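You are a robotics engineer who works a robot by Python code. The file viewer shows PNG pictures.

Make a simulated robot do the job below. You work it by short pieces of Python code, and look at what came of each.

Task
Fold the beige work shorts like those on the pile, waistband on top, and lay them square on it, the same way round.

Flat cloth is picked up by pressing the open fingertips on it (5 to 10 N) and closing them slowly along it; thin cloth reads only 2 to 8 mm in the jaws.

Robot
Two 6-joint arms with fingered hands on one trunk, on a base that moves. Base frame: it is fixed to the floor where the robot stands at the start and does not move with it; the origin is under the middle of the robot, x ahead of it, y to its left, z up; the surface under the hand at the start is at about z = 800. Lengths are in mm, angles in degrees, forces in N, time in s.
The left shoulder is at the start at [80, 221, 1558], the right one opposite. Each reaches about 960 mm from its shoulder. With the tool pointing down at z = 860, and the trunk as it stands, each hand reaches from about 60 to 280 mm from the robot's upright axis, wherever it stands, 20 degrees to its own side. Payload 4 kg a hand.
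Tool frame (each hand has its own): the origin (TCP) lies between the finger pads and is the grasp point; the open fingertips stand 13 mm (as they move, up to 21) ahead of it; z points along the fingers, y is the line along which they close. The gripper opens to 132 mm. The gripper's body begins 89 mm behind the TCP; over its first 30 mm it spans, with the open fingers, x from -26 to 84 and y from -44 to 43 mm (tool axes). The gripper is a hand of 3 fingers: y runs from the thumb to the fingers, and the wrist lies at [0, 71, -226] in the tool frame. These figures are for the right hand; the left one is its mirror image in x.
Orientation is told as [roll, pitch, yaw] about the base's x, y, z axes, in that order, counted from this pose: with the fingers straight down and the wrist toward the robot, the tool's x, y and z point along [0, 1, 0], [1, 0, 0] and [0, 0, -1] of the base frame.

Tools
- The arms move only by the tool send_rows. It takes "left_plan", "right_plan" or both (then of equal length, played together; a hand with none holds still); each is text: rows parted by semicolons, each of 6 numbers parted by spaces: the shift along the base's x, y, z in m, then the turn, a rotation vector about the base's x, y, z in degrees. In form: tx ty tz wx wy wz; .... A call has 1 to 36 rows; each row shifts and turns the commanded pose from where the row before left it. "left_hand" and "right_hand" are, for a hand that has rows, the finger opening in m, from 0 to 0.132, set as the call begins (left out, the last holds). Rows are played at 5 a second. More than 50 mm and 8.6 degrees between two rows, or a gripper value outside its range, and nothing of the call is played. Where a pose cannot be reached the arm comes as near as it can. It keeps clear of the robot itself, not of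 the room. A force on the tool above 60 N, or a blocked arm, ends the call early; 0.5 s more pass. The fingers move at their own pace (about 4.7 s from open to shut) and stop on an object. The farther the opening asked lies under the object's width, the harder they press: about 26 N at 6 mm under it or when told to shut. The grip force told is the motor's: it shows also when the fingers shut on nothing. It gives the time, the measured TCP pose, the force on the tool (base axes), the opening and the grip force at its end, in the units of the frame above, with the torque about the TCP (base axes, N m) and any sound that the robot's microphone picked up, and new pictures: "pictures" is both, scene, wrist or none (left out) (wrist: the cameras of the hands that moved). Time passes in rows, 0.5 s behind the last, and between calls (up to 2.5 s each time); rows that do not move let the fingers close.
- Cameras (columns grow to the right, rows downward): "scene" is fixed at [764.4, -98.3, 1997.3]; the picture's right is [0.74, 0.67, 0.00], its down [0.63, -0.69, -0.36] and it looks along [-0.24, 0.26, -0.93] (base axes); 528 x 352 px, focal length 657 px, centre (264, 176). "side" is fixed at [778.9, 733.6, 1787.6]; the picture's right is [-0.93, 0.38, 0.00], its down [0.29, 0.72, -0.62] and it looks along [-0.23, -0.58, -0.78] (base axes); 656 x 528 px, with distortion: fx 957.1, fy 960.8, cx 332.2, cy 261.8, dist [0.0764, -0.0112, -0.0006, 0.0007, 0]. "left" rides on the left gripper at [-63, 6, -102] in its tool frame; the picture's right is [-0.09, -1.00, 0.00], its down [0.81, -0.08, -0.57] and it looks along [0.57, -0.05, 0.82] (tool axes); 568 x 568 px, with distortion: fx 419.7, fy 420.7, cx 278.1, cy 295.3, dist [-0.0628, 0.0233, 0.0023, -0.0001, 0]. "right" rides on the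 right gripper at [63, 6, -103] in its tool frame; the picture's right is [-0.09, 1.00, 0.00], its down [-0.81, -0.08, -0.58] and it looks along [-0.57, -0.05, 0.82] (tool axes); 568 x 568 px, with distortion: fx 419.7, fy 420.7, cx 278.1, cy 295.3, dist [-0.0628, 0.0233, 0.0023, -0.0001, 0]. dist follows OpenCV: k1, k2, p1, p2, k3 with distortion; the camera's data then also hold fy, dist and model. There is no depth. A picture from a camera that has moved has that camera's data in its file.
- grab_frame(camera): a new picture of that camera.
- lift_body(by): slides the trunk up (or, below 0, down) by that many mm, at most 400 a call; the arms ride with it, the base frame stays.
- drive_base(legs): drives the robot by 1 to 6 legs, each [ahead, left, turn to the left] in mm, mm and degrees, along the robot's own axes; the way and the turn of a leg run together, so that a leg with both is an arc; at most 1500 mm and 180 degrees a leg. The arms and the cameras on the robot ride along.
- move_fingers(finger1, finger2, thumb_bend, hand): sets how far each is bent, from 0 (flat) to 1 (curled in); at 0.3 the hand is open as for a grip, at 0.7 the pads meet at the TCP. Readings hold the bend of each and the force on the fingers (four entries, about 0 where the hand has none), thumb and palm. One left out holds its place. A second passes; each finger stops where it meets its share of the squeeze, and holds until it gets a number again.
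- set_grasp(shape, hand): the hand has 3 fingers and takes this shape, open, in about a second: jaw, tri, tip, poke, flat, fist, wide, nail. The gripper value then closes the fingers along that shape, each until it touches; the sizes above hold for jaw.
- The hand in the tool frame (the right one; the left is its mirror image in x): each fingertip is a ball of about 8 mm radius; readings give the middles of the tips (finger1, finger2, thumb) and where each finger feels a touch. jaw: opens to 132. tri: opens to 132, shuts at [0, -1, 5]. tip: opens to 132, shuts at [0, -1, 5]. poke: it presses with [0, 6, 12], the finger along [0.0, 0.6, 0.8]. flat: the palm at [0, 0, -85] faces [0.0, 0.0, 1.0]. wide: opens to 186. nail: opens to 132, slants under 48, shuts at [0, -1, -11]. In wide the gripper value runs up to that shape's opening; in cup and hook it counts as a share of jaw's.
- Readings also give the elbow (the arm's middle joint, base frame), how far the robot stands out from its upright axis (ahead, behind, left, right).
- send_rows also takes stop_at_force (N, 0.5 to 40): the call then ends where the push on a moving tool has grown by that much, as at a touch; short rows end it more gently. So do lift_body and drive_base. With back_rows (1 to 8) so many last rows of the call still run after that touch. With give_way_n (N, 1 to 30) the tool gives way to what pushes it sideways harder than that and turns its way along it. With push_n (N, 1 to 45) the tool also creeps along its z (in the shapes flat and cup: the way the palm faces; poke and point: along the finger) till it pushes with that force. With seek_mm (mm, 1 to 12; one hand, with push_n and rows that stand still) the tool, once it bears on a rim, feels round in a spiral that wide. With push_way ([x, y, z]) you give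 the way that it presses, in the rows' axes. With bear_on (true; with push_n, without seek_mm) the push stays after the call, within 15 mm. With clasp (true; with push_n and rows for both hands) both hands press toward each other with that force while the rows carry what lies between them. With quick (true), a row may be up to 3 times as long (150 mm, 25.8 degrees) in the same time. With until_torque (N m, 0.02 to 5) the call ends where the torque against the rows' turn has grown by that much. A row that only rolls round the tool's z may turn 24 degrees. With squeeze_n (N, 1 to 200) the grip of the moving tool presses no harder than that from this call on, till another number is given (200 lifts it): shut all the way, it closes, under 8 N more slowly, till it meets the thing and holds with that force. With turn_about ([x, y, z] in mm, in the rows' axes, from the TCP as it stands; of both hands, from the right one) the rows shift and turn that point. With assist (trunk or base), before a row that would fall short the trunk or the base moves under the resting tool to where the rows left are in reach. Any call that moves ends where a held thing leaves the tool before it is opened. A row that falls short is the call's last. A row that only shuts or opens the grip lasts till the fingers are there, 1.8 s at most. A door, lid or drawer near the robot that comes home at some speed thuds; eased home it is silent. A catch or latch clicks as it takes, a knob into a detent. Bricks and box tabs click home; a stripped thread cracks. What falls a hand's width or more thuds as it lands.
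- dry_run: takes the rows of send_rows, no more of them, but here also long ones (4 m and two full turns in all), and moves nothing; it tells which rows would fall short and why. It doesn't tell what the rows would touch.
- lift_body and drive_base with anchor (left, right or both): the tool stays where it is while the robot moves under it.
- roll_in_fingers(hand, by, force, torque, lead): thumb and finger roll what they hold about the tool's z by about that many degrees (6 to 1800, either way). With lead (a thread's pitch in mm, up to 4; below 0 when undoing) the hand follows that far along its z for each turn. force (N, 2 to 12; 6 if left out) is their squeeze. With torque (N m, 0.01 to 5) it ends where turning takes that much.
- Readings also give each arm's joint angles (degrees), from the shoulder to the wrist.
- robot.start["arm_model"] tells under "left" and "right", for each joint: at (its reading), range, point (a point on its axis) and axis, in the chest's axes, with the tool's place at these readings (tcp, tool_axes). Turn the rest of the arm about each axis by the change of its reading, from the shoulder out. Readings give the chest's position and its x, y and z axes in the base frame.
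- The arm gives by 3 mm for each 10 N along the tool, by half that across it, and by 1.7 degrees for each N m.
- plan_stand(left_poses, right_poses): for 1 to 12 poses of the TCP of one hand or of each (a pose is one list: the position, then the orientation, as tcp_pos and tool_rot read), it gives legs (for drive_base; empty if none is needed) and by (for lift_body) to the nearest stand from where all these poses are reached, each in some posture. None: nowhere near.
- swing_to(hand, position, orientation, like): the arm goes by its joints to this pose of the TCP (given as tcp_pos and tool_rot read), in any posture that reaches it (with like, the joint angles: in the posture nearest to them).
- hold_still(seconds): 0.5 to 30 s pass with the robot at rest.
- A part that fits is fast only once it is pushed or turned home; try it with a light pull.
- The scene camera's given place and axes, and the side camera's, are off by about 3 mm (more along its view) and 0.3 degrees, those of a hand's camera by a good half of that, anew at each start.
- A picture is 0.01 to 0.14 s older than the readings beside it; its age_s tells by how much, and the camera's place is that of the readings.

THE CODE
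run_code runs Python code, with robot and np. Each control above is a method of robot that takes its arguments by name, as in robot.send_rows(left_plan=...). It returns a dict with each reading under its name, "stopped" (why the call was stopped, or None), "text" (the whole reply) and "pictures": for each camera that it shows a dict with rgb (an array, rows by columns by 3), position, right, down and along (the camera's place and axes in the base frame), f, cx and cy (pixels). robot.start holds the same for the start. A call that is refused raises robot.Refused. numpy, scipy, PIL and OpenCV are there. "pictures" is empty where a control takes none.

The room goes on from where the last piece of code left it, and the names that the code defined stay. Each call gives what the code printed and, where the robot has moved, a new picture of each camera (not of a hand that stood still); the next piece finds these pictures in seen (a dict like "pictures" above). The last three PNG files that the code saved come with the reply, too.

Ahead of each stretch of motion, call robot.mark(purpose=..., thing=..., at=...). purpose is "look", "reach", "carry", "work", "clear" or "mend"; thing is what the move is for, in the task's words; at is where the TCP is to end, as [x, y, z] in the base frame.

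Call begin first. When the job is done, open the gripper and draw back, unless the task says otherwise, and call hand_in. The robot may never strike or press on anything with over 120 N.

Request:
begin()

```text
The code runs in /workdir/runs/start0.
time: 0.0
left_tcp_pos: [728.7, 221.3, 1027.6]
left_tool_rot: [0.0, -28.6, 0.0]
left_ft_force: [0.0, 0.0, 0.0]
left_ft_torque: [0.0, 0.0, 0.0]
left_gripper_width: 131.9
left_finger_force: 0.1
left_shape: jaw
left_bend: [0.3, 0.3, 0.3]
left_finger forces: [0.0, 0.1, 0.0, 0.1, 0.0, 0.1]
left_fingertips: [[-11.5, 74.2, 5.0], [11.7, 73.9, 5.7], [-0.6, -75.4, 3.6]]
left_joint angles: [0.0, 36.7, 0.0, 56.6, 0.0, -104.5, 0.0]
left_elbow: [335.0, 221.0, 1280.0]
right_tcp_pos: [614.2, -60.3, 985.8]
right_tool_rot: [0.0, 0.1, 0.0]
right_ft_force: [0.0, 0.0, 0.0]
right_ft_torque: [0.0, 0.0, 0.0]
right_gripper_width: 131.9
right_finger_force: 0.1
right_shape: jaw
right_bend: [0.3, 0.3, 0.3]
right_finger forces: [0.0, 0.0, 0.0, 0.0, 0.1, 0.0]
right_fingertips: [[11.5, 73.8, 5.0], [-12.1, 73.8, 4.9], [0.7, -74.9, 4.0]]
right_joint angles: [-14.9, 46.0, 0.0, 31.6, 10.6, -116.0, 16.2]
right_elbow: [366.0, -145.0, 1325.0]
trunk travel left (down, up): [-811.0, 29.0]
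robot x, y, heading: [-1.5, -1.5, 0.2]
stands out: [810.0, 290.0, 290.0, 310.0]
chest position: [5.8, 0.7, 1558.3]
chest axes: [[1.0, 0.0, -0.0037], [0.0, 1.0, -0.0005], [0.0037, 0.0005, 1.0]]
at 0 s; pictures: scene, right, left, side
```

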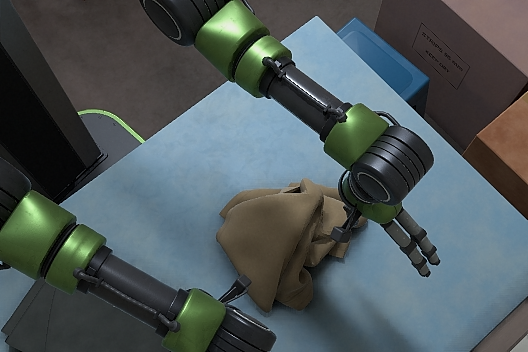

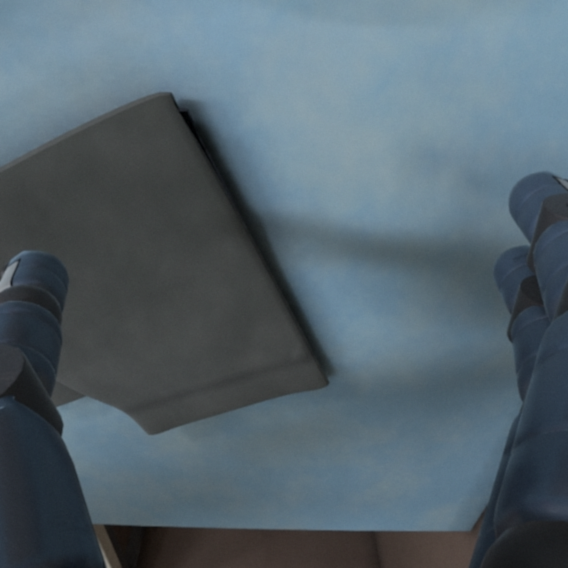

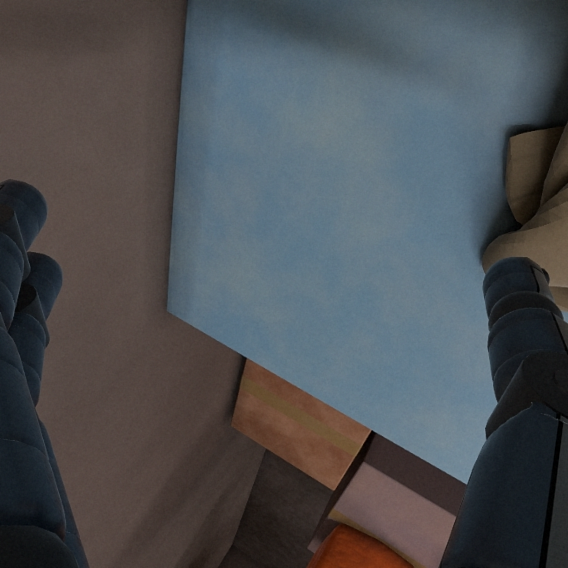

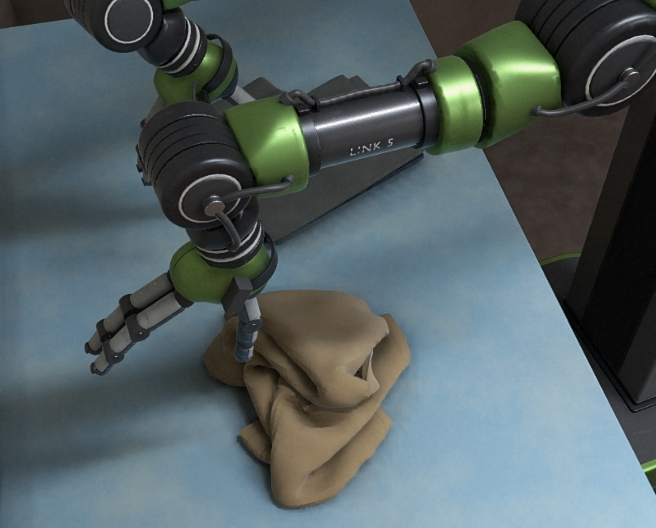

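```python
from PIL import Image
import cv2, os, json
print(robot.start.keys())
P=robot.start['pictures']
for k,v in P.items():
    print(k,{a:(b if a!='rgb' else b.shape) for a,b in v.items()})
print(robot.start['arm_model'])
def save(rgb,name,scale=1,crop=None,gain=1.0):
    im=rgb
    if crop: im=im[crop[1]:crop[3],crop[0]:crop[2]]
    im=np.clip(im.astype(float)*gain,0,255).astype(np.uint8)
    if scale!=1: im=cv2.resize(im,None,fx=scale,fy=scale,interpolation=cv2.INTER_CUBIC)
    Image.fromarray(im).save(name)
save(P['scene']['rgb'],'a.png',2.5,gain=1.3)
save(P['side']['rgb'],'b.png',2,gain=1.3)
print(os.listdir('.'))
```

```text
dict_keys(['stopped', 'text', 'time', 'left_tcp_pos', 'left_tool_rot', 'left_ft_force', 'left_ft_torque', 'left_gripper_width', 'left_finger_force', 'left_shape', 'left_bend', 'left_finger forces', 'left_fingertips', 'left_joint angles', 'left_elbow', 'right_tcp_pos', 'right_tool_rot', 'right_ft_force', 'right_ft_torque', 'right_gripper_width', 'right_finger_force', 'right_shape', 'right_bend', 'right_finger forces', 'right_fingertips', 'right_joint angles', 'right_elbow', 'trunk travel left (down, up)', 'robot x, y, heading', 'stands out', 'chest position', 'chest axes', 'pictures', 'arm_model'])
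scene {'position': array([ 764.4,  -98.3, 1997.3]), 'right': array([0.7379, 0.6749, 0.    ]), 'down': array([ 0.6301, -0.6889, -0.3583]), 'along': array([-0.2418,  0.2644, -0.9336]), 'f': 656.8, 'cx': 264.0, 'cy': 176.0, 'age_s': 0.065, 'rgb': (352, 528, 3)}
right {'position': array([ 620.2,    2.9, 1089. ]), 'right': array([ 0.9958, -0.0918, -0.0026]), 'down': array([-0.0735, -0.8138,  0.5765]), 'along': array([-0.055 , -0.5739, -0.8171]), 'f': 419.7, 'cx': 278.1, 'cy': 295.3, 'fy': 420.7, 'dist': array([-0.0628,  0.0233,  0.0023, -0.0001,  0.    ]), 'model': 'radial', 'age_s': 0.013, 'rgb': (568, 568, 3)}
left {'position': array([ 684.5,  158.4, 1120.5]), 'right': array([-0.8749, -0.0939, -0.475 ]), 'down': array([-0.3415,  0.8151,  0.4681]), 'along': array([ 0.3432,  0.5718, -0.7452]), 'f': 419.7, 'cx': 278.1, 'cy': 295.3, 'fy': 420.7, 'dist': array([-0.0628,  0.0233,  0.0023, -0.0001,  0.    ]), 'model': 'radial', 'age_s': 0.026, 'rgb': (568, 568, 3)}
side {'position': array([ 778.9,  733.6, 1787.6]), 'right': array([-0.9263,  0.3769,  0.    ]), 'down': array([ 0.2946,  0.7242, -0.6235]), 'along': array([-0.235 , -0.5775, -0.7818]), 'f': 957.1, 'cx': 332.2, 'cy': 261.8, 'fy': 960.8, 'dist': array([ 0.0764, -0.0112, -0.0006,  0.0007,  0.    ]), 'model': 'radial', 'age_s': 0.076, 'rgb': (528, 656, 3)}
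{'left': {'at': [0.0, 36.71, 0.0, 56.6, 0.01, -104.5, 0.0], 'range': [[-107.0, 107.0], [-66.0, 124.0], [0.0, 0.0], [2.0, 147.0], [-164.0, 164.0], [-115.0, 115.0], [-172.0, 172.0]], 'point': [[73.9, 220.0, 104.1], [74.2, 220.1, 0.5], [141.8, 220.1, -89.4], [329.8, 220.2, -276.5], [441.4, 220.2, -307.7], [673.5, 220.2, -293.4], [660.2, 220.3, -362.1]], 'axis': [[-0.0037, -0.0005, 1.0], [0.0, -1.0, -0.0005], [0.0, 0.0, 0.0], [0.0, -1.0, -0.0005], [-0.9981, 0.0, -0.0613], [0.0, -1.0, -0.0003], [0.1905, -0.0003, 0.9817]], 'slides': [False, False, False, False, False, False, False], 'tcp': [721.1, 220.3, -525.0], 'tool_axes': [[0.0, 1.0, 0.0003], [0.8745, -0.0002, 0.4851], [0.4851, 0.0003, -0.8745]]}, 'right': {'at': [-14.92, 45.96, 0.0, 31.56, 10.56, -116.01, 16.22], 'range': [[-107.0, 107.0], [-66.0, 124.0], [0.0, 0.0], [2.0, 147.0], [-164.0, 164.0], [-115.0, 115.0], [-172.0, 172.0]], 'point': [[73.9, -221.6, 103.9], [74.2, -221.6, 0.3], [152.7, -200.7, -77.6], [361.0, -145.3, -232.0], [456.6, -119.8, -292.4], [676.2, -61.4, -341.8], [631.5, -61.3, -395.7]], 'axis': [[0.0037, 0.0005, -1.0], [0.2575, -0.9663, 0.0005], [0.0, 0.0, 0.0], [0.2575, -0.9663, 0.0005], [0.9442, 0.2515, -0.2126], [0.2155, -0.96, -0.1786], [-0.6379, 0.0001, -0.7701]], 'slides': [False, False, False, False, False, False, False], 'tcp': [606.9, -61.3, -567.9], 'tool_axes': [[-0.0003, 1.0, 0.0004], [1.0, 0.0003, 0.0064], [0.0064, 0.0004, -1.0]]}}
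['now.json', '.link', '.new', 'a.png', '.mark', '.shown', 'printed.txt', 'pics', 'b.png']
at 0 s; pictures: a.png, b.png
```

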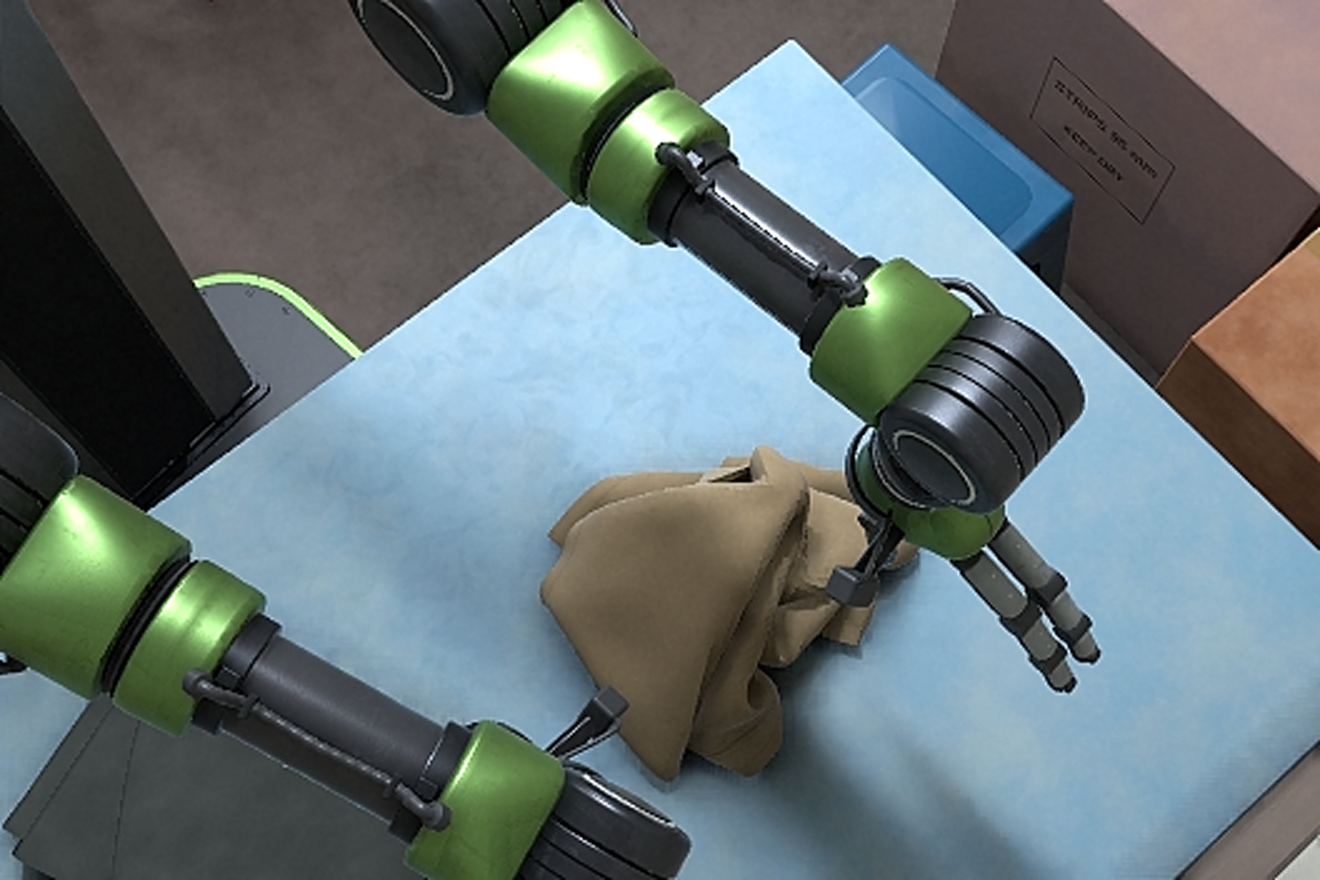

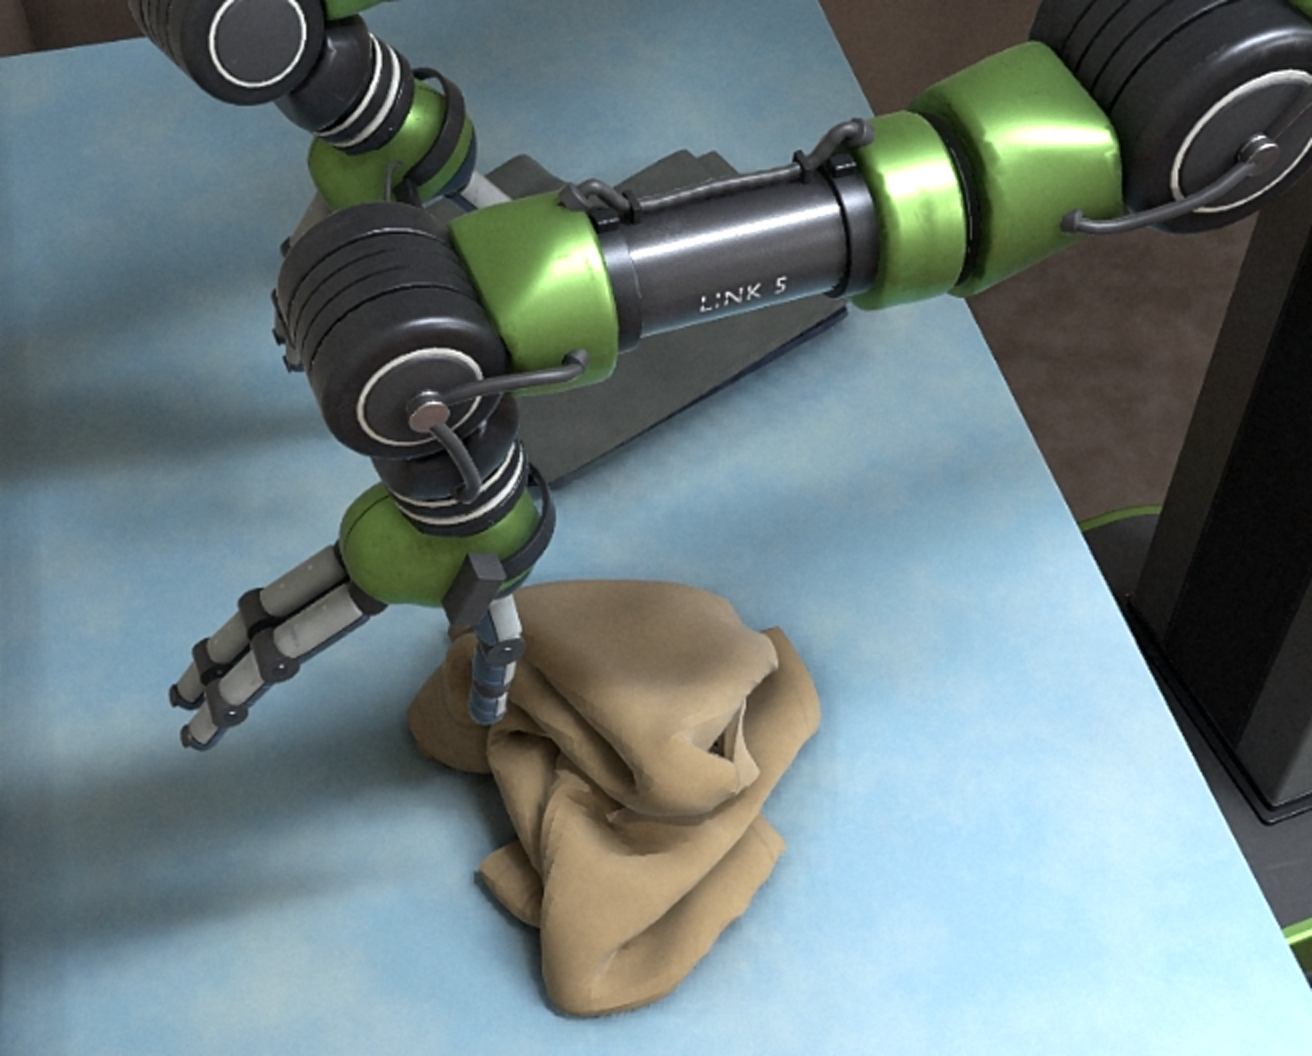

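```python
from scipy.spatial.transform import Rotation as Rot
def camK(c):
    return np.array([[c['f'],0,c['cx']],[0,c.get('fy',c['f']),c['cy']],[0,0,1.]]), np.array(c.get('dist',np.zeros(5)),float)
def camR(c): return np.array([c['right'],c['down'],c['along']],float)
def proj(c,X):
    X=np.asarray(X,float); sh=X.shape[:-1]
    Xc=(X.reshape(-1,3)-c['position'])@camR(c).T
    K,d=camK(c)
    z=Xc[:,2]; x=Xc[:,0]/z; y=Xc[:,1]/z
    r2=x*x+y*y; k=1+d[0]*r2+d[1]*r2**2+d[4]*r2**3
    xd=x*k+2*d[2]*x*y+d[3]*(r2+2*x*x); yd=y*k+d[2]*(r2+2*y*y)+2*d[3]*x*y
    uv=np.stack([K[0,0]*xd+K[0,2],K[1,1]*yd+K[1,2]],-1)
    uv[(z<=1)|(r2>1.5)]=-1e4
    return uv.reshape(*sh,2)
def ray(c,uv):
    K,d=camK(c)
    p=cv2.undistortPoints(np.array([[uv]],float),K,d)[0,0]
    v=camR(c).T@np.array([p[0],p[1],1.]); return v/np.linalg.norm(v)
def bp(c,uv,z=800):
    v=ray(c,uv); o=np.array(c['position'],float); return o+v*(z-o[2])/v[2]
def tri(*obs):
    A=np.zeros((3,3)); b=np.zeros(3)
    for c,uv in obs:
        v=ray(c,uv); M=np.eye(3)-np.outer(v,v); A+=M; b+=M@np.array(c['position'])
    X=np.linalg.solve(A,b)
    return X,[float(np.linalg.norm(proj(c,X)-np.array(uv))) for c,uv in obs]
def ortho(c,z=800,xr=(200,1000),yr=(-600,650),s=1.0,gain=1.3,grid=True,step=100):
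    # picture: up = +x, left = +y
    xs=np.arange(xr[1],xr[0],-1/s); ys=np.arange(yr[1],yr[0],-1/s)
    Y,X=np.meshgrid(ys,xs)
    uv=proj(c,np.stack([X,Y,np.full_like(X,z)],-1)).astype(np.float32)
    im=cv2.remap(c['rgb'],uv[...,0],uv[...,1],cv2.INTER_CUBIC)
    im=np.clip(im.astype(float)*gain,0,255).astype(np.uint8).copy()
    if grid:
        for x in range(int(np.ceil(xr[0]/step))*step,xr[1]+1,step):
            r=int((xr[1]-x)*s); cv2.putText(im,str(x),(2,r-2),0,0.45,(255,255,0),1)
            for y in range(int(np.ceil(yr[0]/step))*step,yr[1]+1,step):
                cc=int((yr[1]-y)*s); cv2.drawMarker(im,(cc,r),(255,255,0),0,7,1)
        for y in range(int(np.ceil(yr[0]/step))*step,yr[1]+1,step):
            cc=int((yr[1]-y)*s); cv2.putText(im,str(y),(cc+2,12),0,0.45,(255,255,0),1)
    return im
def sv(im,name): Image.fromarray(im).save(name)
sv(ortho(P['scene']),'a.png'); sv(ortho(P['side']),'b.png'); sv(ortho(P['right'],z=820,gain=1.6),'c.png')
```

```text
at 0 s; pictures: a.png, b.png, c.png
```

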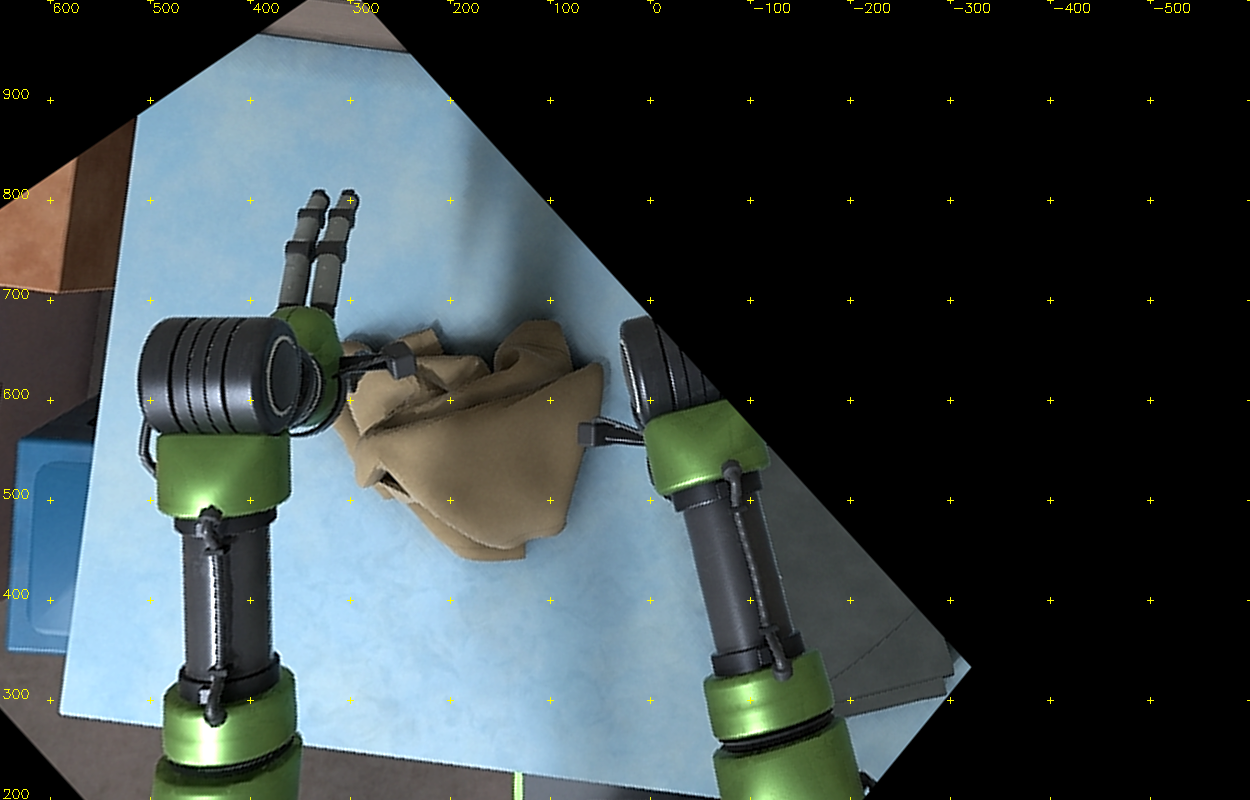

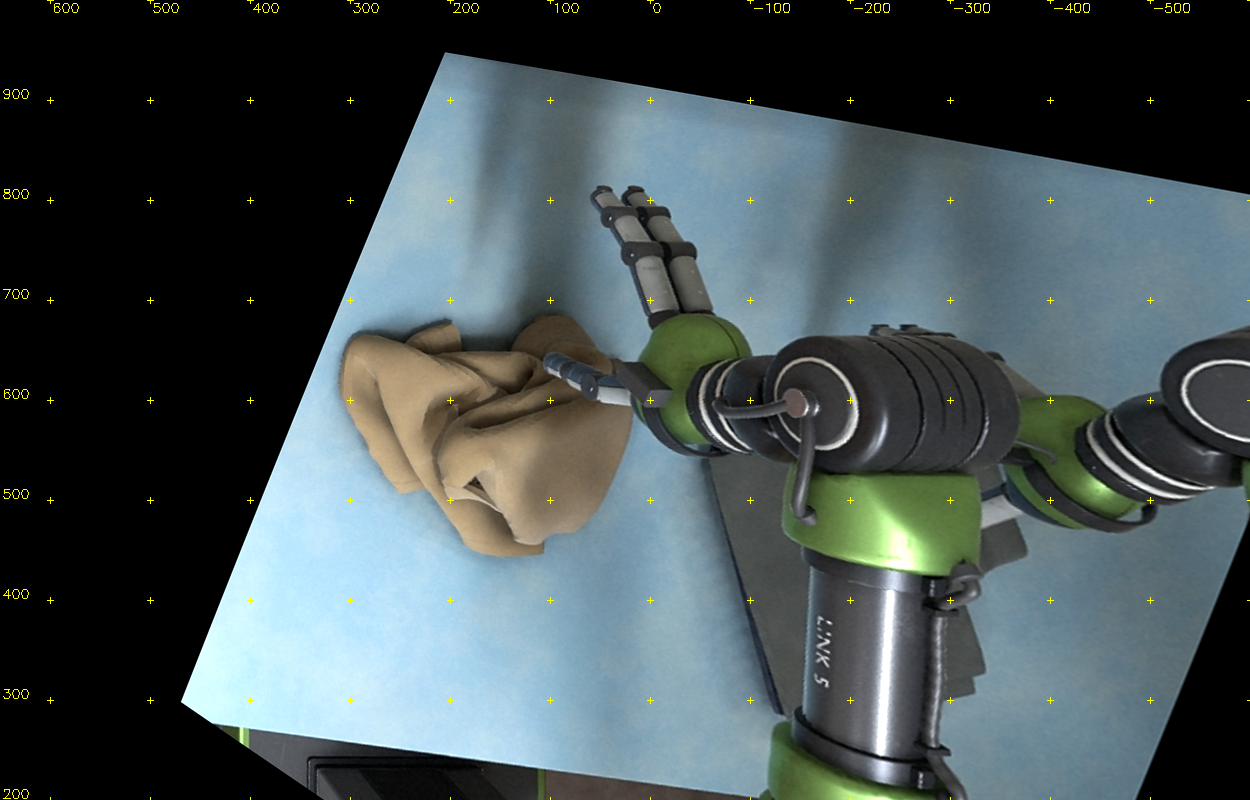

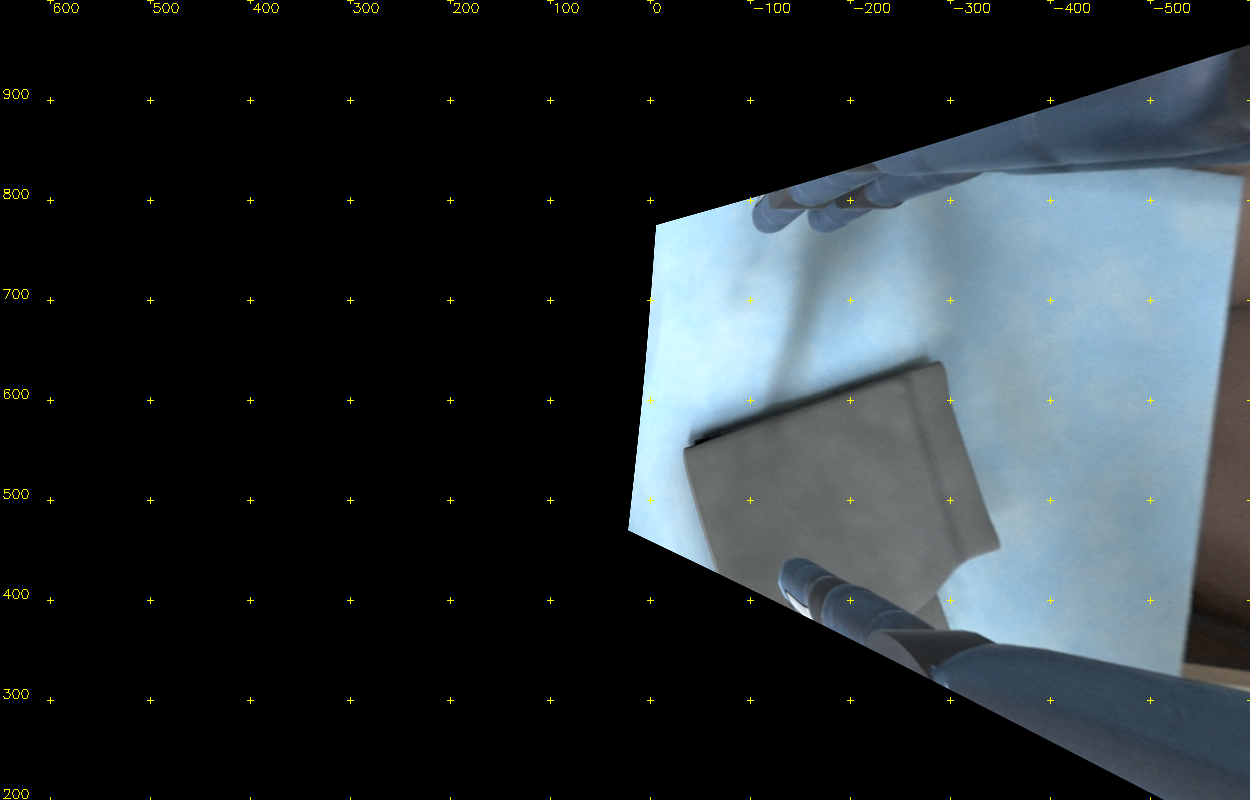

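```python
def avg_frame(cam,n=4):
    fs=[robot.grab_frame(camera=cam) for _ in range(n)]
    return fs
r=robot.grab_frame(camera='side')
print(r.keys())
print(r.get('text'))
save(P['side']['rgb'],'a.png',5,crop=(190,275,430,520),gain=1.4)
save(P['scene']['rgb'],'b.png',7,crop=(205,165,380,325),gain=1.6)
save(P['right']['rgb'],'c.png',2.5,crop=(0,60,400,460),gain=2.0)
```

```text
dict_keys(['stopped', 'text', 'taken', 'pictures'])
taken
at 0 s; pictures: a.png, b.png, c.png
```

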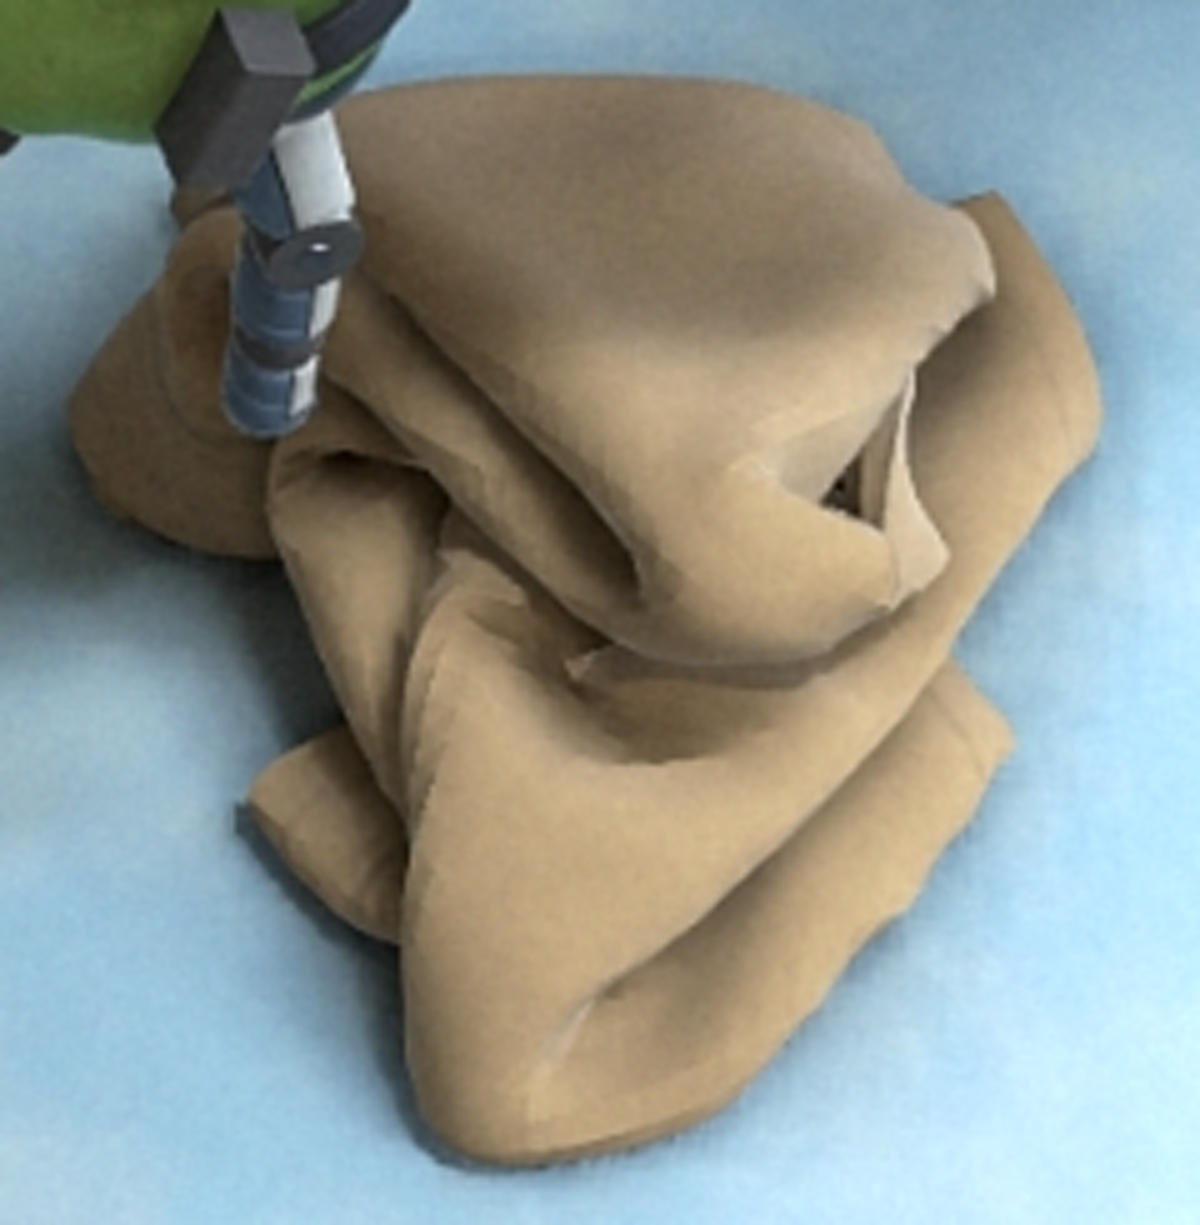

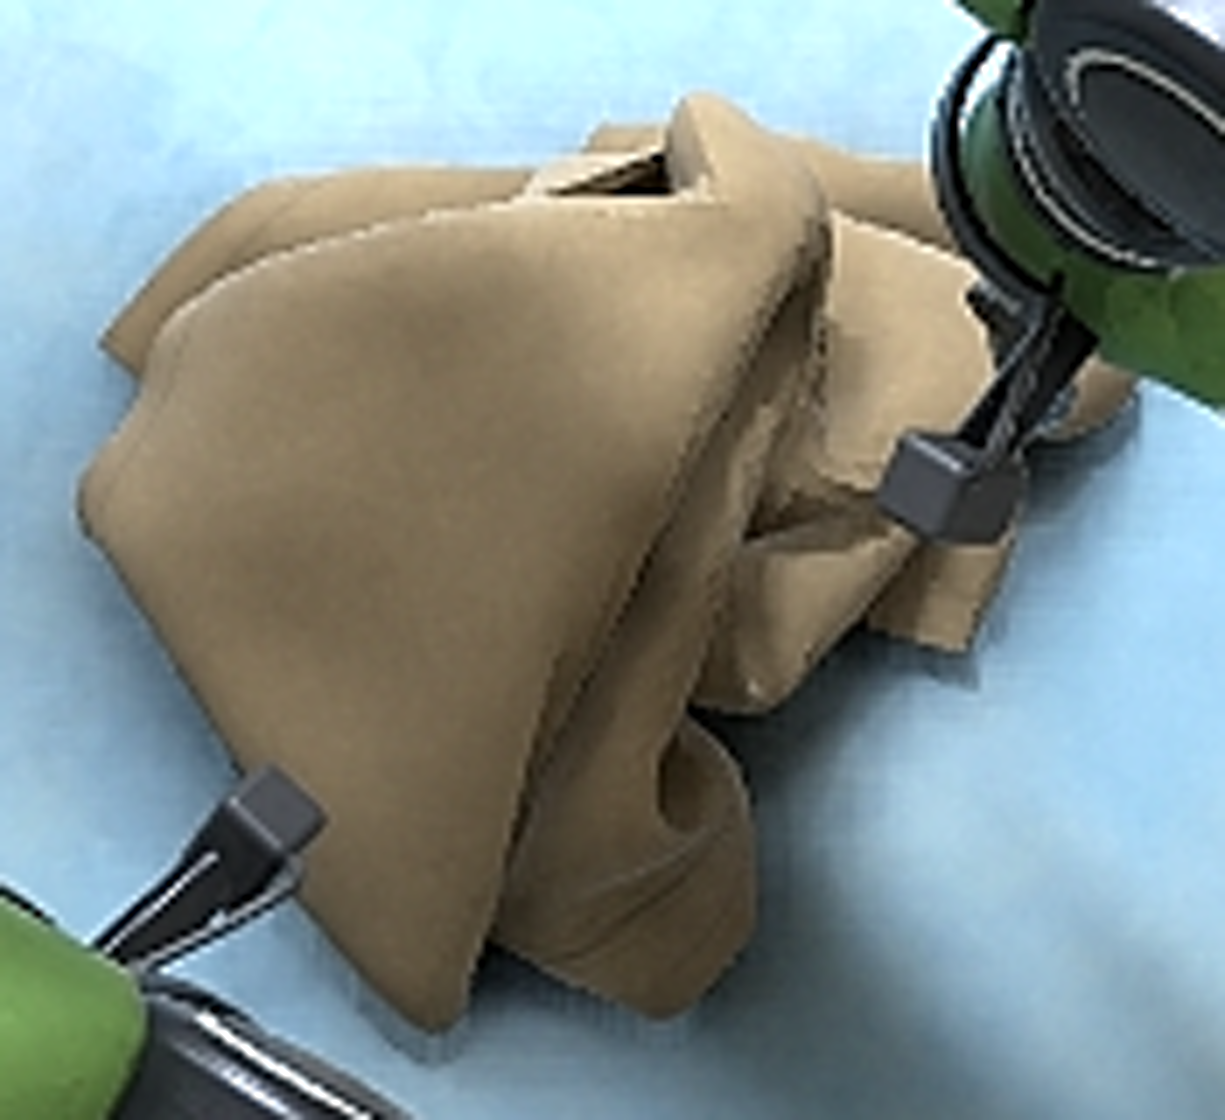

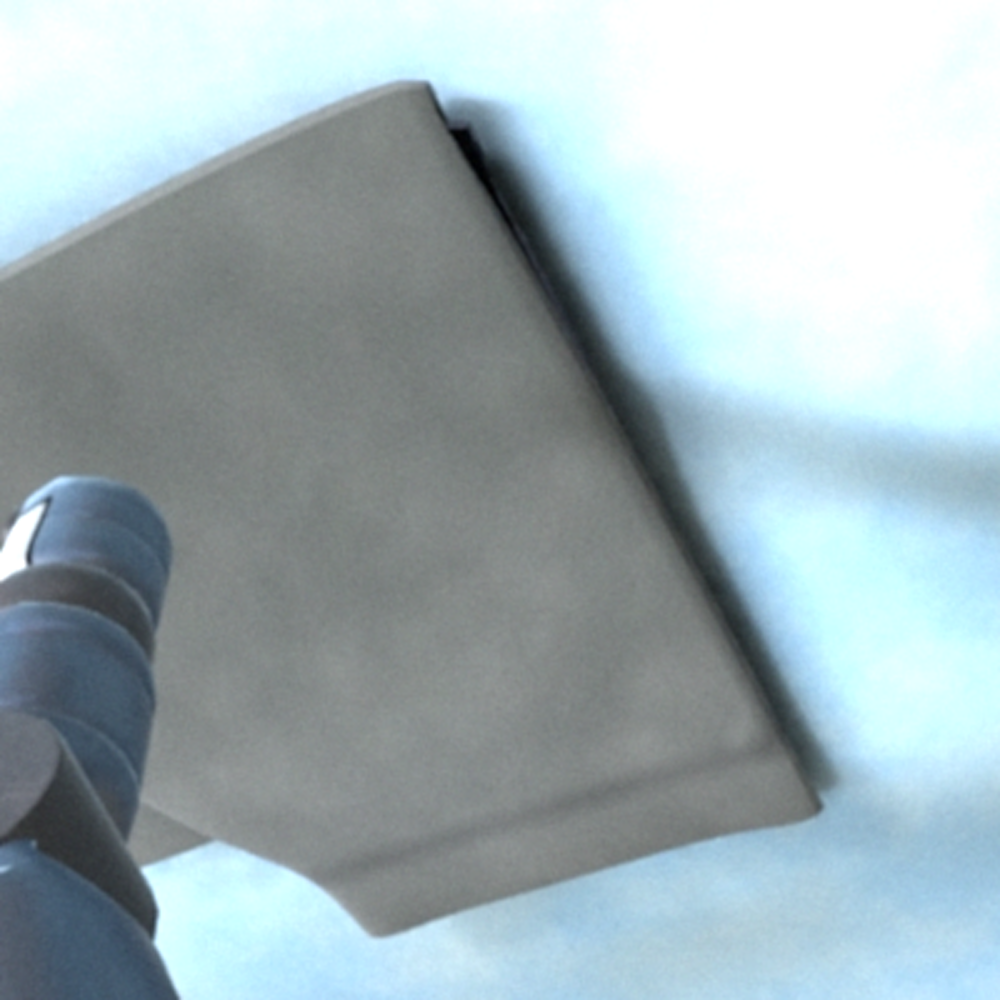

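```python
AM=robot.start['arm_model']
R0=np.array([[0,1,0],[1,0,0],[0,0,-1.]]).T
def rpy2R(rpy): return Rot.from_euler('xyz',rpy,degrees=True).as_matrix()@R0
def R2rpy(R): return Rot.from_matrix(R@R0.T).as_euler('xyz',degrees=True)
IDX=[0,1,3,4,5,6]
def rodr(a,t):
    K=np.array([[0,-a[2],a[1]],[a[2],0,-a[0]],[-a[1],a[0],0]]); return np.eye(3)+np.sin(t)*K+(1-np.cos(t))*K@K
MD={h:dict(at=np.array(AM[h]['at']),pt=np.array(AM[h]['point']),ax=np.array([np.array(a)/max(np.linalg.norm(a),1e-9) for a in AM[h]['axis']]),tcp=np.array(AM[h]['tcp']),R=Rot.from_matrix(np.array(AM[h]['tool_axes']).T).as_matrix(),rng=np.array(AM[h]['range'])) for h in AM}
def fk(h,q,full=False):
    m=MD[h]; R=np.eye(3); t=np.zeros(3); pts=[]; axs=[]
    for i in IDX:
        pts.append(R@m['pt'][i]+t); axs.append(R@m['ax'][i])
        Ri=rodr(m['ax'][i],np.radians(q[i]-m['at'][i])); ti=m['pt'][i]-Ri@m['pt'][i]
        t=R@ti+t; R=R@Ri
    p=R@m['tcp']+t; Rt=R@m['R']
    return (p,Rt,np.array(pts),np.array(axs)) if full else (p,Rt)
def ik(h,p,R,q0,chest=(5.8,0.7,1558.3),yaw=0,it=60):
    Rc=rodr(np.array([0,0,1.]),np.radians(yaw))
    p=Rc.T@(np.array(p,float)-np.array(chest)); R=Rc.T@R; q=np.array(q0,float); m=MD[h]
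    for _ in range(it):
        pp,RR,pts,axs=fk(h,q,True)
        ew=Rot.from_matrix(R@RR.T).as_rotvec(); ep=p-pp
        if np.linalg.norm(ep)<0.3 and np.linalg.norm(ew)<0.002: break
        J=np.vstack([np.cross(axs,pp-pts).T/300,axs.T]); e=np.r_[ep/300,ew]
        dq=np.linalg.solve(J.T@J+0.002*np.eye(6),J.T@e); dq*=min(1,0.4/max(abs(dq).max(),1e-9))
        q[IDX]+=np.degrees(dq); q=np.clip(q,m['rng'][:,0],m['rng'][:,1])
    pp,RR=fk(h,q)
    return q,np.linalg.norm(p-pp),np.degrees(np.linalg.norm(Rot.from_matrix(R@RR.T).as_rotvec()))
np.set_printoptions(precision=1,suppress=True,linewidth=160)
for h in ['left','right']:
    print(h,fk(h,MD[h]['at'])[0], MD[h]['R'].T@MD[h]['ax'][6]*100, MD[h]['R'].T@(MD[h]['pt'][5]-MD[h]['tcp']), MD[h]['R'].T@(MD[h]['pt'][6]-MD[h]['tcp']))
def reachmap(h,rpy,z,cz):
    print(h,rpy,'z',z,'chest',cz)
    for x in range(900,250,-100):
        s=''
        for y in range(600,-601,-100):
            q,e,a=ik(h,[x,y,z],rpy2R(rpy),[0,40,0,50,0,-90,0],chest=(5.8,.7,cz),it=40)
            s+=' #' if e<2 and a<1 else ' .'
        print(x,s)
for rpy in ([0,0,0],[0,-25,0],[0,0,-90],[0,0,90]):
    for cz in (1558,1400):
        reachmap('left',rpy,812,cz)
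```

```text
left [ 721.1  220.3 -525. ] [  0.   64.3 -76.6] [  -0.    70.7 -225.6] [   0.1   25.8 -172. ]
right [ 606.9  -61.3 -567.9] [ -0.  -64.3  76.6] [  -0.    70.7 -225.7] [   0.1   25.7 -172. ]
left [0, 0, 0] z 812 chest 1558
900  . . . . . . . . . . . . .
800  . . . . . . . . . . . . .
700  . . . . . . . . . . . . .
600  . . . . . . . . . . . . .
500  . . . # # . . . . . . . .
400  . # # # # # # . . . . . .
300  # # # # # # # # . . . . .
left [0, 0, 0] z 812 chest 1400
900  . . . . . . . . . . . . .
800  . . . . . . . . . . . . .
700  . . . . . . . . . . . . .
600  . . # . . . . . . . . . .
500  # . . . . . . . . . . . .
400  . . . . . . . . # . . . .
300  . . . . . . . . # # . . .
left [0, -25, 0] z 812 chest 1558
900  . . . . . . . . . . . . .
800  . . . . . . . . . . . . .
700  . . . . . . . . . . . . .
600  . . . # # # . . . . . . .
500  . # # # # # # # . . . . .
400  # # # # # # # # # . . . .
300  # # # # # # # # # . . . .
left [0, -25, 0] z 812 chest 1400
900  . . . . . . . . . . . . .
800  . . . . . . . . . . . . .
700  . . # # # # # . . . . . .
600  # # # # # # # # . . . . .
500  # # # # # # # # # . . . .
400  # # # # # # # # # # . . .
300  # # # # # # # # # # . . .
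left [0, 0, -90] z 812 chest 1558
900  . . . . . . . . . . . . .
800  . . . . . . . . . . . . .
700  . . . . . . . . . . . . .
600  . . . . . . . . . . . . .
500  . # # # # # . . . . . . .
400  # # # # # # # . . . . . .
300  # # # # # # # # . . . . .
left [0, 0, -90] z 812 chest 1400
900  . . . . . . . . . . . . .
800  . . . . . . . . . . . . .
700  . . . # . . . . . . . . .
600  # # # # # # # . . . . . .
500  # # # # # # # # . . . . .
400  # # # # # . . . . . . . .
300  # # # # # . . . . . . . .
left [0, 0, 90] z 812 chest 1558
900  . . . . . . . . . . . . .
800  . . . . . . . . . . . . .
700  . . . . . . . . . . . . .
600  . . . . . . . . . . . . .
500  . . # # # # # # . . . . .
400  . # # # # # # # # . . . .
300  # # # # # # # # # # . . .
left [0, 0, 90] z 812 chest 1400
900  . . . . . . . . . . . . .
800  . . . . . . . . . . . . .
700  . . . . # # . . . . . . .
600  . . # # # # # # . . . . .
500  # # # # # # # # # # . . .
400  . . . # # # # # # # . . .
300  . . . . # # # # # # # . .
at 0 s; pictures: none, as the robot has not moved
```

```python
S=lambda u,v:(P['side'],(190+(u+.5)/5-.5,275+(v+.5)/5-.5)); C=lambda u,v:(P['scene'],(205+(u+.5)/7-.5,165+(v+.5)/7-.5))
print('opening',tri(S(840,490),C(640,180)))
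print('corner near',tri(S(995,195),C(102,345)))
print('corner left',tri(S(1012,742),C(597,128)))
print('corner far',tri(S(247,800),C(968,648)))
print('notch',tri(S(760,462),C(715,200)))
print('tip right',tri(S(178,215),C(440,1025)))
for nm,uv in [('table corner',(791/2.5,40/2.5))]: print(nm,bp(P['scene'],uv))
for uv in [(1320/2.5,548/2.5),(1320/2.5,738/2.5),(1175/2.5,880/2.5),(150/2.5,510/2.5)]: print(bp(P['scene'],uv))
for uv in [(0,29),(70,19),(410,0),(656,495)]: print('side',bp(P['side'],uv))
for uv in [(168,312),(187,0),(465,483)]: print('left',bp(P['left'],uv))
for uv in [(95,524),(470,531),(500,455)]: print('right',bp(P['right'],uv))
```

```text
opening (array([542.5, 230.4, 900.4]), [1.7838141975831068, 1.0878891706562708])
corner near (array([451.8, 121.5, 821.2]), [2.1663388079150177, 1.421391639033774])
corner left (array([508.2, 258.9, 815.9]), [3.2058352660202587, 1.905318767015779])
corner far (array([677. , 213.1, 827. ]), [2.5441548755656944, 1.5688692237597364])
notch (array([563.3, 231.7, 925.1]), [0.5868349634460036, 0.35630993606227823])
tip right (array([640.4,  49.4, 818.7]), [2.3741016252248377, 1.6573621422087659])
table corner [288.5 589.3 800. ]
[884.8 515.1 800. ]
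[967.2 394.  800. ]
[948.7 240.6 800. ]
[204.  -66.2 800. ]
side [ 797.8 -639.8  800. ]
side [ 688.4 -624.8  800. ]
side [ 151.4 -463.6  800. ]
side [276.6 438.8 800. ]
left [982.9 493.5 800. ]
left [942.3 158.7 800. ]
left [594.8 543.6 800. ]
right [ 305.1 -571.2  800. ]
right [ 839.3 -639.   800. ]
right [ 840.9 -452.5  800. ]
at 0 s; pictures: none, as the robot has not moved
```

```python
from scipy.spatial.transform import Slerp
ST=dict(robot.start)
def upd(r):
    for k,v in r.items():
        if k not in('pictures',): ST[k]=v
    return r
def cur(h): return np.array(ST[h+'_tcp_pos'],float), rpy2R(ST[h+'_tool_rot'])
def asR(o):
    o=np.asarray(o,float); return o if o.shape==(3,3) else rpy2R(o)
def brief(r):
    ks=['time','stopped']+[h+'_'+k for h in('left','right') for k in('tcp_pos','tool_rot','ft_force','gripper_width','finger_force','joint angles')]+['chest position','robot x, y, heading']
    print('; '.join(f"{k}={r[k]}" for k in ks if k in r))
def path(start,wps,n,ease=True):
    """poses at rows 1..n along a rounded path through waypoints [(p,R)]"""
    from scipy.interpolate import PchipInterpolator
    ps=[start[0]]+[np.array(w[0],float) for w in wps]; Rs=[start[1]]+[asR(w[1]) for w in wps]
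    d=[0]
    for i in range(1,len(ps)):
        a=np.degrees(np.linalg.norm(Rot.from_matrix(Rs[i]@Rs[i-1].T).as_rotvec()))
        d.append(d[-1]+max(np.linalg.norm(ps[i]-ps[i-1]),a*5.5,1e-3))
    d=np.array(d)/d[-1]
    t=np.arange(1,n+1)/n
    if ease and n>=5:
        v=np.minimum(1,np.minimum((np.arange(n)+1)/2.5,(n-np.arange(n))/2.5)); t=np.cumsum(v)/v.sum()
    t=np.clip(t,0,1)
    f=PchipInterpolator(d,np.array(ps)) if len(ps)>2 else (lambda t:ps[0]+np.outer(t,ps[1]-ps[0]))
    sl=Slerp(d,Rot.from_matrix(np.array(Rs)))
    return list(zip(f(t),sl(t).as_matrix()))
def rows(start,poses):
    p,R=start; out=[]
    for q,Q in poses:
        w=np.degrees(Rot.from_matrix(Q@R.T).as_rotvec()); out.append(np.r_[(q-p)/1000,w]); p,R=q,Q
    return np.array(out)
def txt(rw): return '; '.join(' '.join(f'{x:.5f}' for x in r) for r in rw)
def plan(L=None,R=None,step=45,dang=8,n=None,ease=True):
    nn=n or 1
    while True:
        out={}; ok=True
        for h,w in(('left',L),('right',R)):
            if w is None: continue
            ps=path(cur(h),w,nn,ease); rw=rows(cur(h),ps); out[h]=(ps,rw)
            if np.linalg.norm(rw[:,:3],axis=1).max()*1000>step or np.linalg.norm(rw[:,3:],axis=1).max()>dang: ok=False
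        if ok: return out
        nn+=1
def check(pl,chest=None):
    for h,(ps,rw) in pl.items():
        q=np.array(ST[h+'_joint angles']); worst=0; wi=0
        for i,(p,R) in enumerate(ps):
            q,e,a=ik(h,p,R,q,chest=chest or ST['chest position'],yaw=ST['robot x, y, heading'][2]-0.2)
            if e+a*3>worst: worst=e+a*3; wi=i
        print(h,'rows',len(ps),'worst',round(worst,1),'at',wi,'q_end',q)
def dry(pl):
    r=robot.dry_run(**{h+'_plan':txt(v[1]) for h,v in pl.items()}); print(r['text'])
def go(pl,lh=None,rh=None,pad=0,**kw):
    a={h+'_plan':txt(np.vstack([v[1],np.zeros((pad,6))])) for h,v in pl.items()}
    if lh is not None: a['left_hand']=lh
    if rh is not None: a['right_hand']=rh
    r=upd(robot.send_rows(**a,**kw)); brief(r); return r
CAMT={'left':(np.array([-63,6,-102.]),np.array([[-0.09,-1,0],[0.81,-0.08,-0.57],[0.57,-0.05,0.82]])),'right':(np.array([63,6,-103.]),np.array([[-0.09,1,0],[-0.81,-0.08,-0.58],[-0.57,-0.05,0.82]]))}
def vcam(h,p,o):
    R=asR(o); t,A=CAMT[h]; B=A@R.T
    return dict(position=np.array(p)+R@t,right=B[0],down=B[1],along=B[2],f=419.7,fy=420.7,cx=278.1,cy=295.3,dist=P['left']['dist'])
heap=np.array([[452,121,820],[508,259,816],[677,213,827],[640,49,819],[650,305,820],[563,231,925],[675,100,820]])
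pile=np.array([[550,-35,820],[640,-290,820],[455,-350,820],[290,-130,820],[310,-300,810]])
c=vcam('left',[570,150,1040],[-20,-20,0]); print(c['position'],proj(c,heap))
c=vcam('right',[470,-150,1090],[20,-15,0]); print(c['position'],proj(c,pile))
pl=plan(L=[([570,150,1040],[-20,-20,0])],R=[([470,-150,1090],[20,-15,0])]); check(pl); dry(pl)
```

```text
[ 535.5  125.7 1152.4] [[544.2 205. ]
 [426.4 369. ]
 [231.9 283.9]
 [293.1  84.6]
 [256.5 383.6]
 [339.9 376.2]
 [245.9 149.6]]
[ 445.2 -126.  1205.9] [[284.9  74.1]
 [386.1 330. ]
 [219.1 415.5]
 [-13.5 216. ]
 [ 59.3 393.3]]
left rows 7 worst 81.3 at 6 q_end [   0.9   16.5    0.    89.2   18.6 -115.    -2.8]
right rows 7 worst 232.3 at 6 q_end [   3.2    7.     0.   115.7   26.2 -115.     6.5]
left hand would fall short: row 4, 5, 6, 7 (row 4: joint 5 at its end (1 is at the shoulder); short by 29.0 mm and 4.0 degrees; no clear posture reaches the last pose from here; it does with the base 0.0 mm ahead and 200.0 to the left; it does with the tool turned by [-2.0, -14.0, 5.0] degrees about the base axes; with assist the robot looks for a place from which the rows are in reach)
right hand would fall short: row 1, 2, 3, 4, 5, 6, 7 (row 1: joint 5 at its end (1 is at the shoulder); short by 15.0 mm and 2.0 degrees; no clear posture reaches the last pose from here; it does with the base 318.0 mm ahead and -318.0 to the left; it does with the tool turned by [3.0, -28.0, -10.0] degrees about the base axes; with assist the robot looks for a place from which the rows are in reach)
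left fingertips at the last pose, as now bent (base frame): [[638.0, 136.0, 1066.0], [641.0, 159.0, 1058.0], [499.0, 148.0, 1012.0]]
right fingertips at the last pose, as now bent (base frame): [[539.0, -138.0, 1110.0], [541.0, -160.0, 1102.0], [396.0, -149.0, 1068.0]]
at 0 s; pictures: scene, side
```

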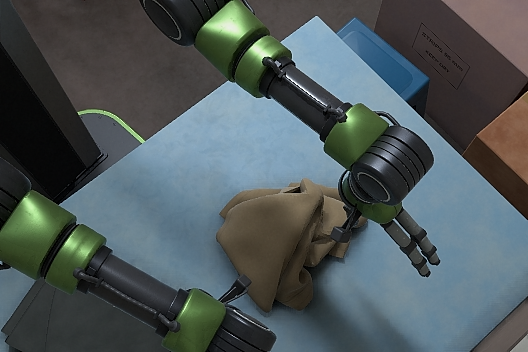

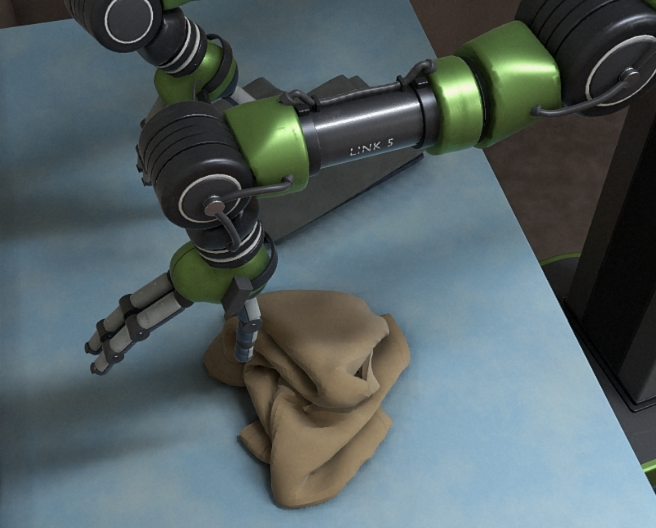

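```python
def ori(yaw,pitch=0,roll=0):
    return Rot.from_euler('zyx',[yaw,pitch,roll],degrees=True).as_matrix()@R0
oL=ori(80,-32); oR=ori(-75,-32)
c=vcam('left',[575,185,1050],oL); print(c['position'],c['along']*100,proj(c,heap))
c=vcam('right',[490,-180,1100],oR); print(c['position'],proj(c,pile))
pl=plan(L=[([575,185,1050],oL)],R=[([490,-180,1100],oR)]); check(pl); dry(pl)
```

```text
[ 574.4  180.  1169.9] [ -4.9   5.  -99.7] [[377.1 412.9]
 [210.3 355.7]
 [247.4 150.4]
 [450.6 183.9]
 [142.6 194. ]
 [211.7 297.8]
 [385.9 145.2]]
[ 488.3 -169.5 1220.4] [[104.5 181.4]
 [385.5 130.6]
 [415.2 325.8]
 [170.5 465.2]
 [341.9 457.3]]
left rows 12 worst 0.3 at 11 q_end [  5.    1.5   0.  105.2  41.2 -87.8  69. ]
right rows 12 worst 61.1 at 2 q_end [  5.2  -8.4   0.  124.8  40.5 -98.3  71.4]
right hand would fall short: row 1, 2, 3, 4, 5, 6, 7, 8, 9, 10, 11, 12 (row 1: joint 5 at its end (1 is at the shoulder); short by 8.0 mm and 3.0 degrees; another posture of the arm reaches the last pose; with assist the robot looks for a place from which the rows are in reach)
left fingertips at the last pose, as now bent (base frame): [[597.0, 255.0, 1060.0], [577.0, 259.0, 1047.0], [564.0, 111.0, 1040.0]]
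right fingertips at the last pose, as now bent (base frame): [[517.0, -249.0, 1114.0], [497.0, -255.0, 1102.0], [474.0, -108.0, 1088.0]]
at 0 s; pictures: scene, side
```

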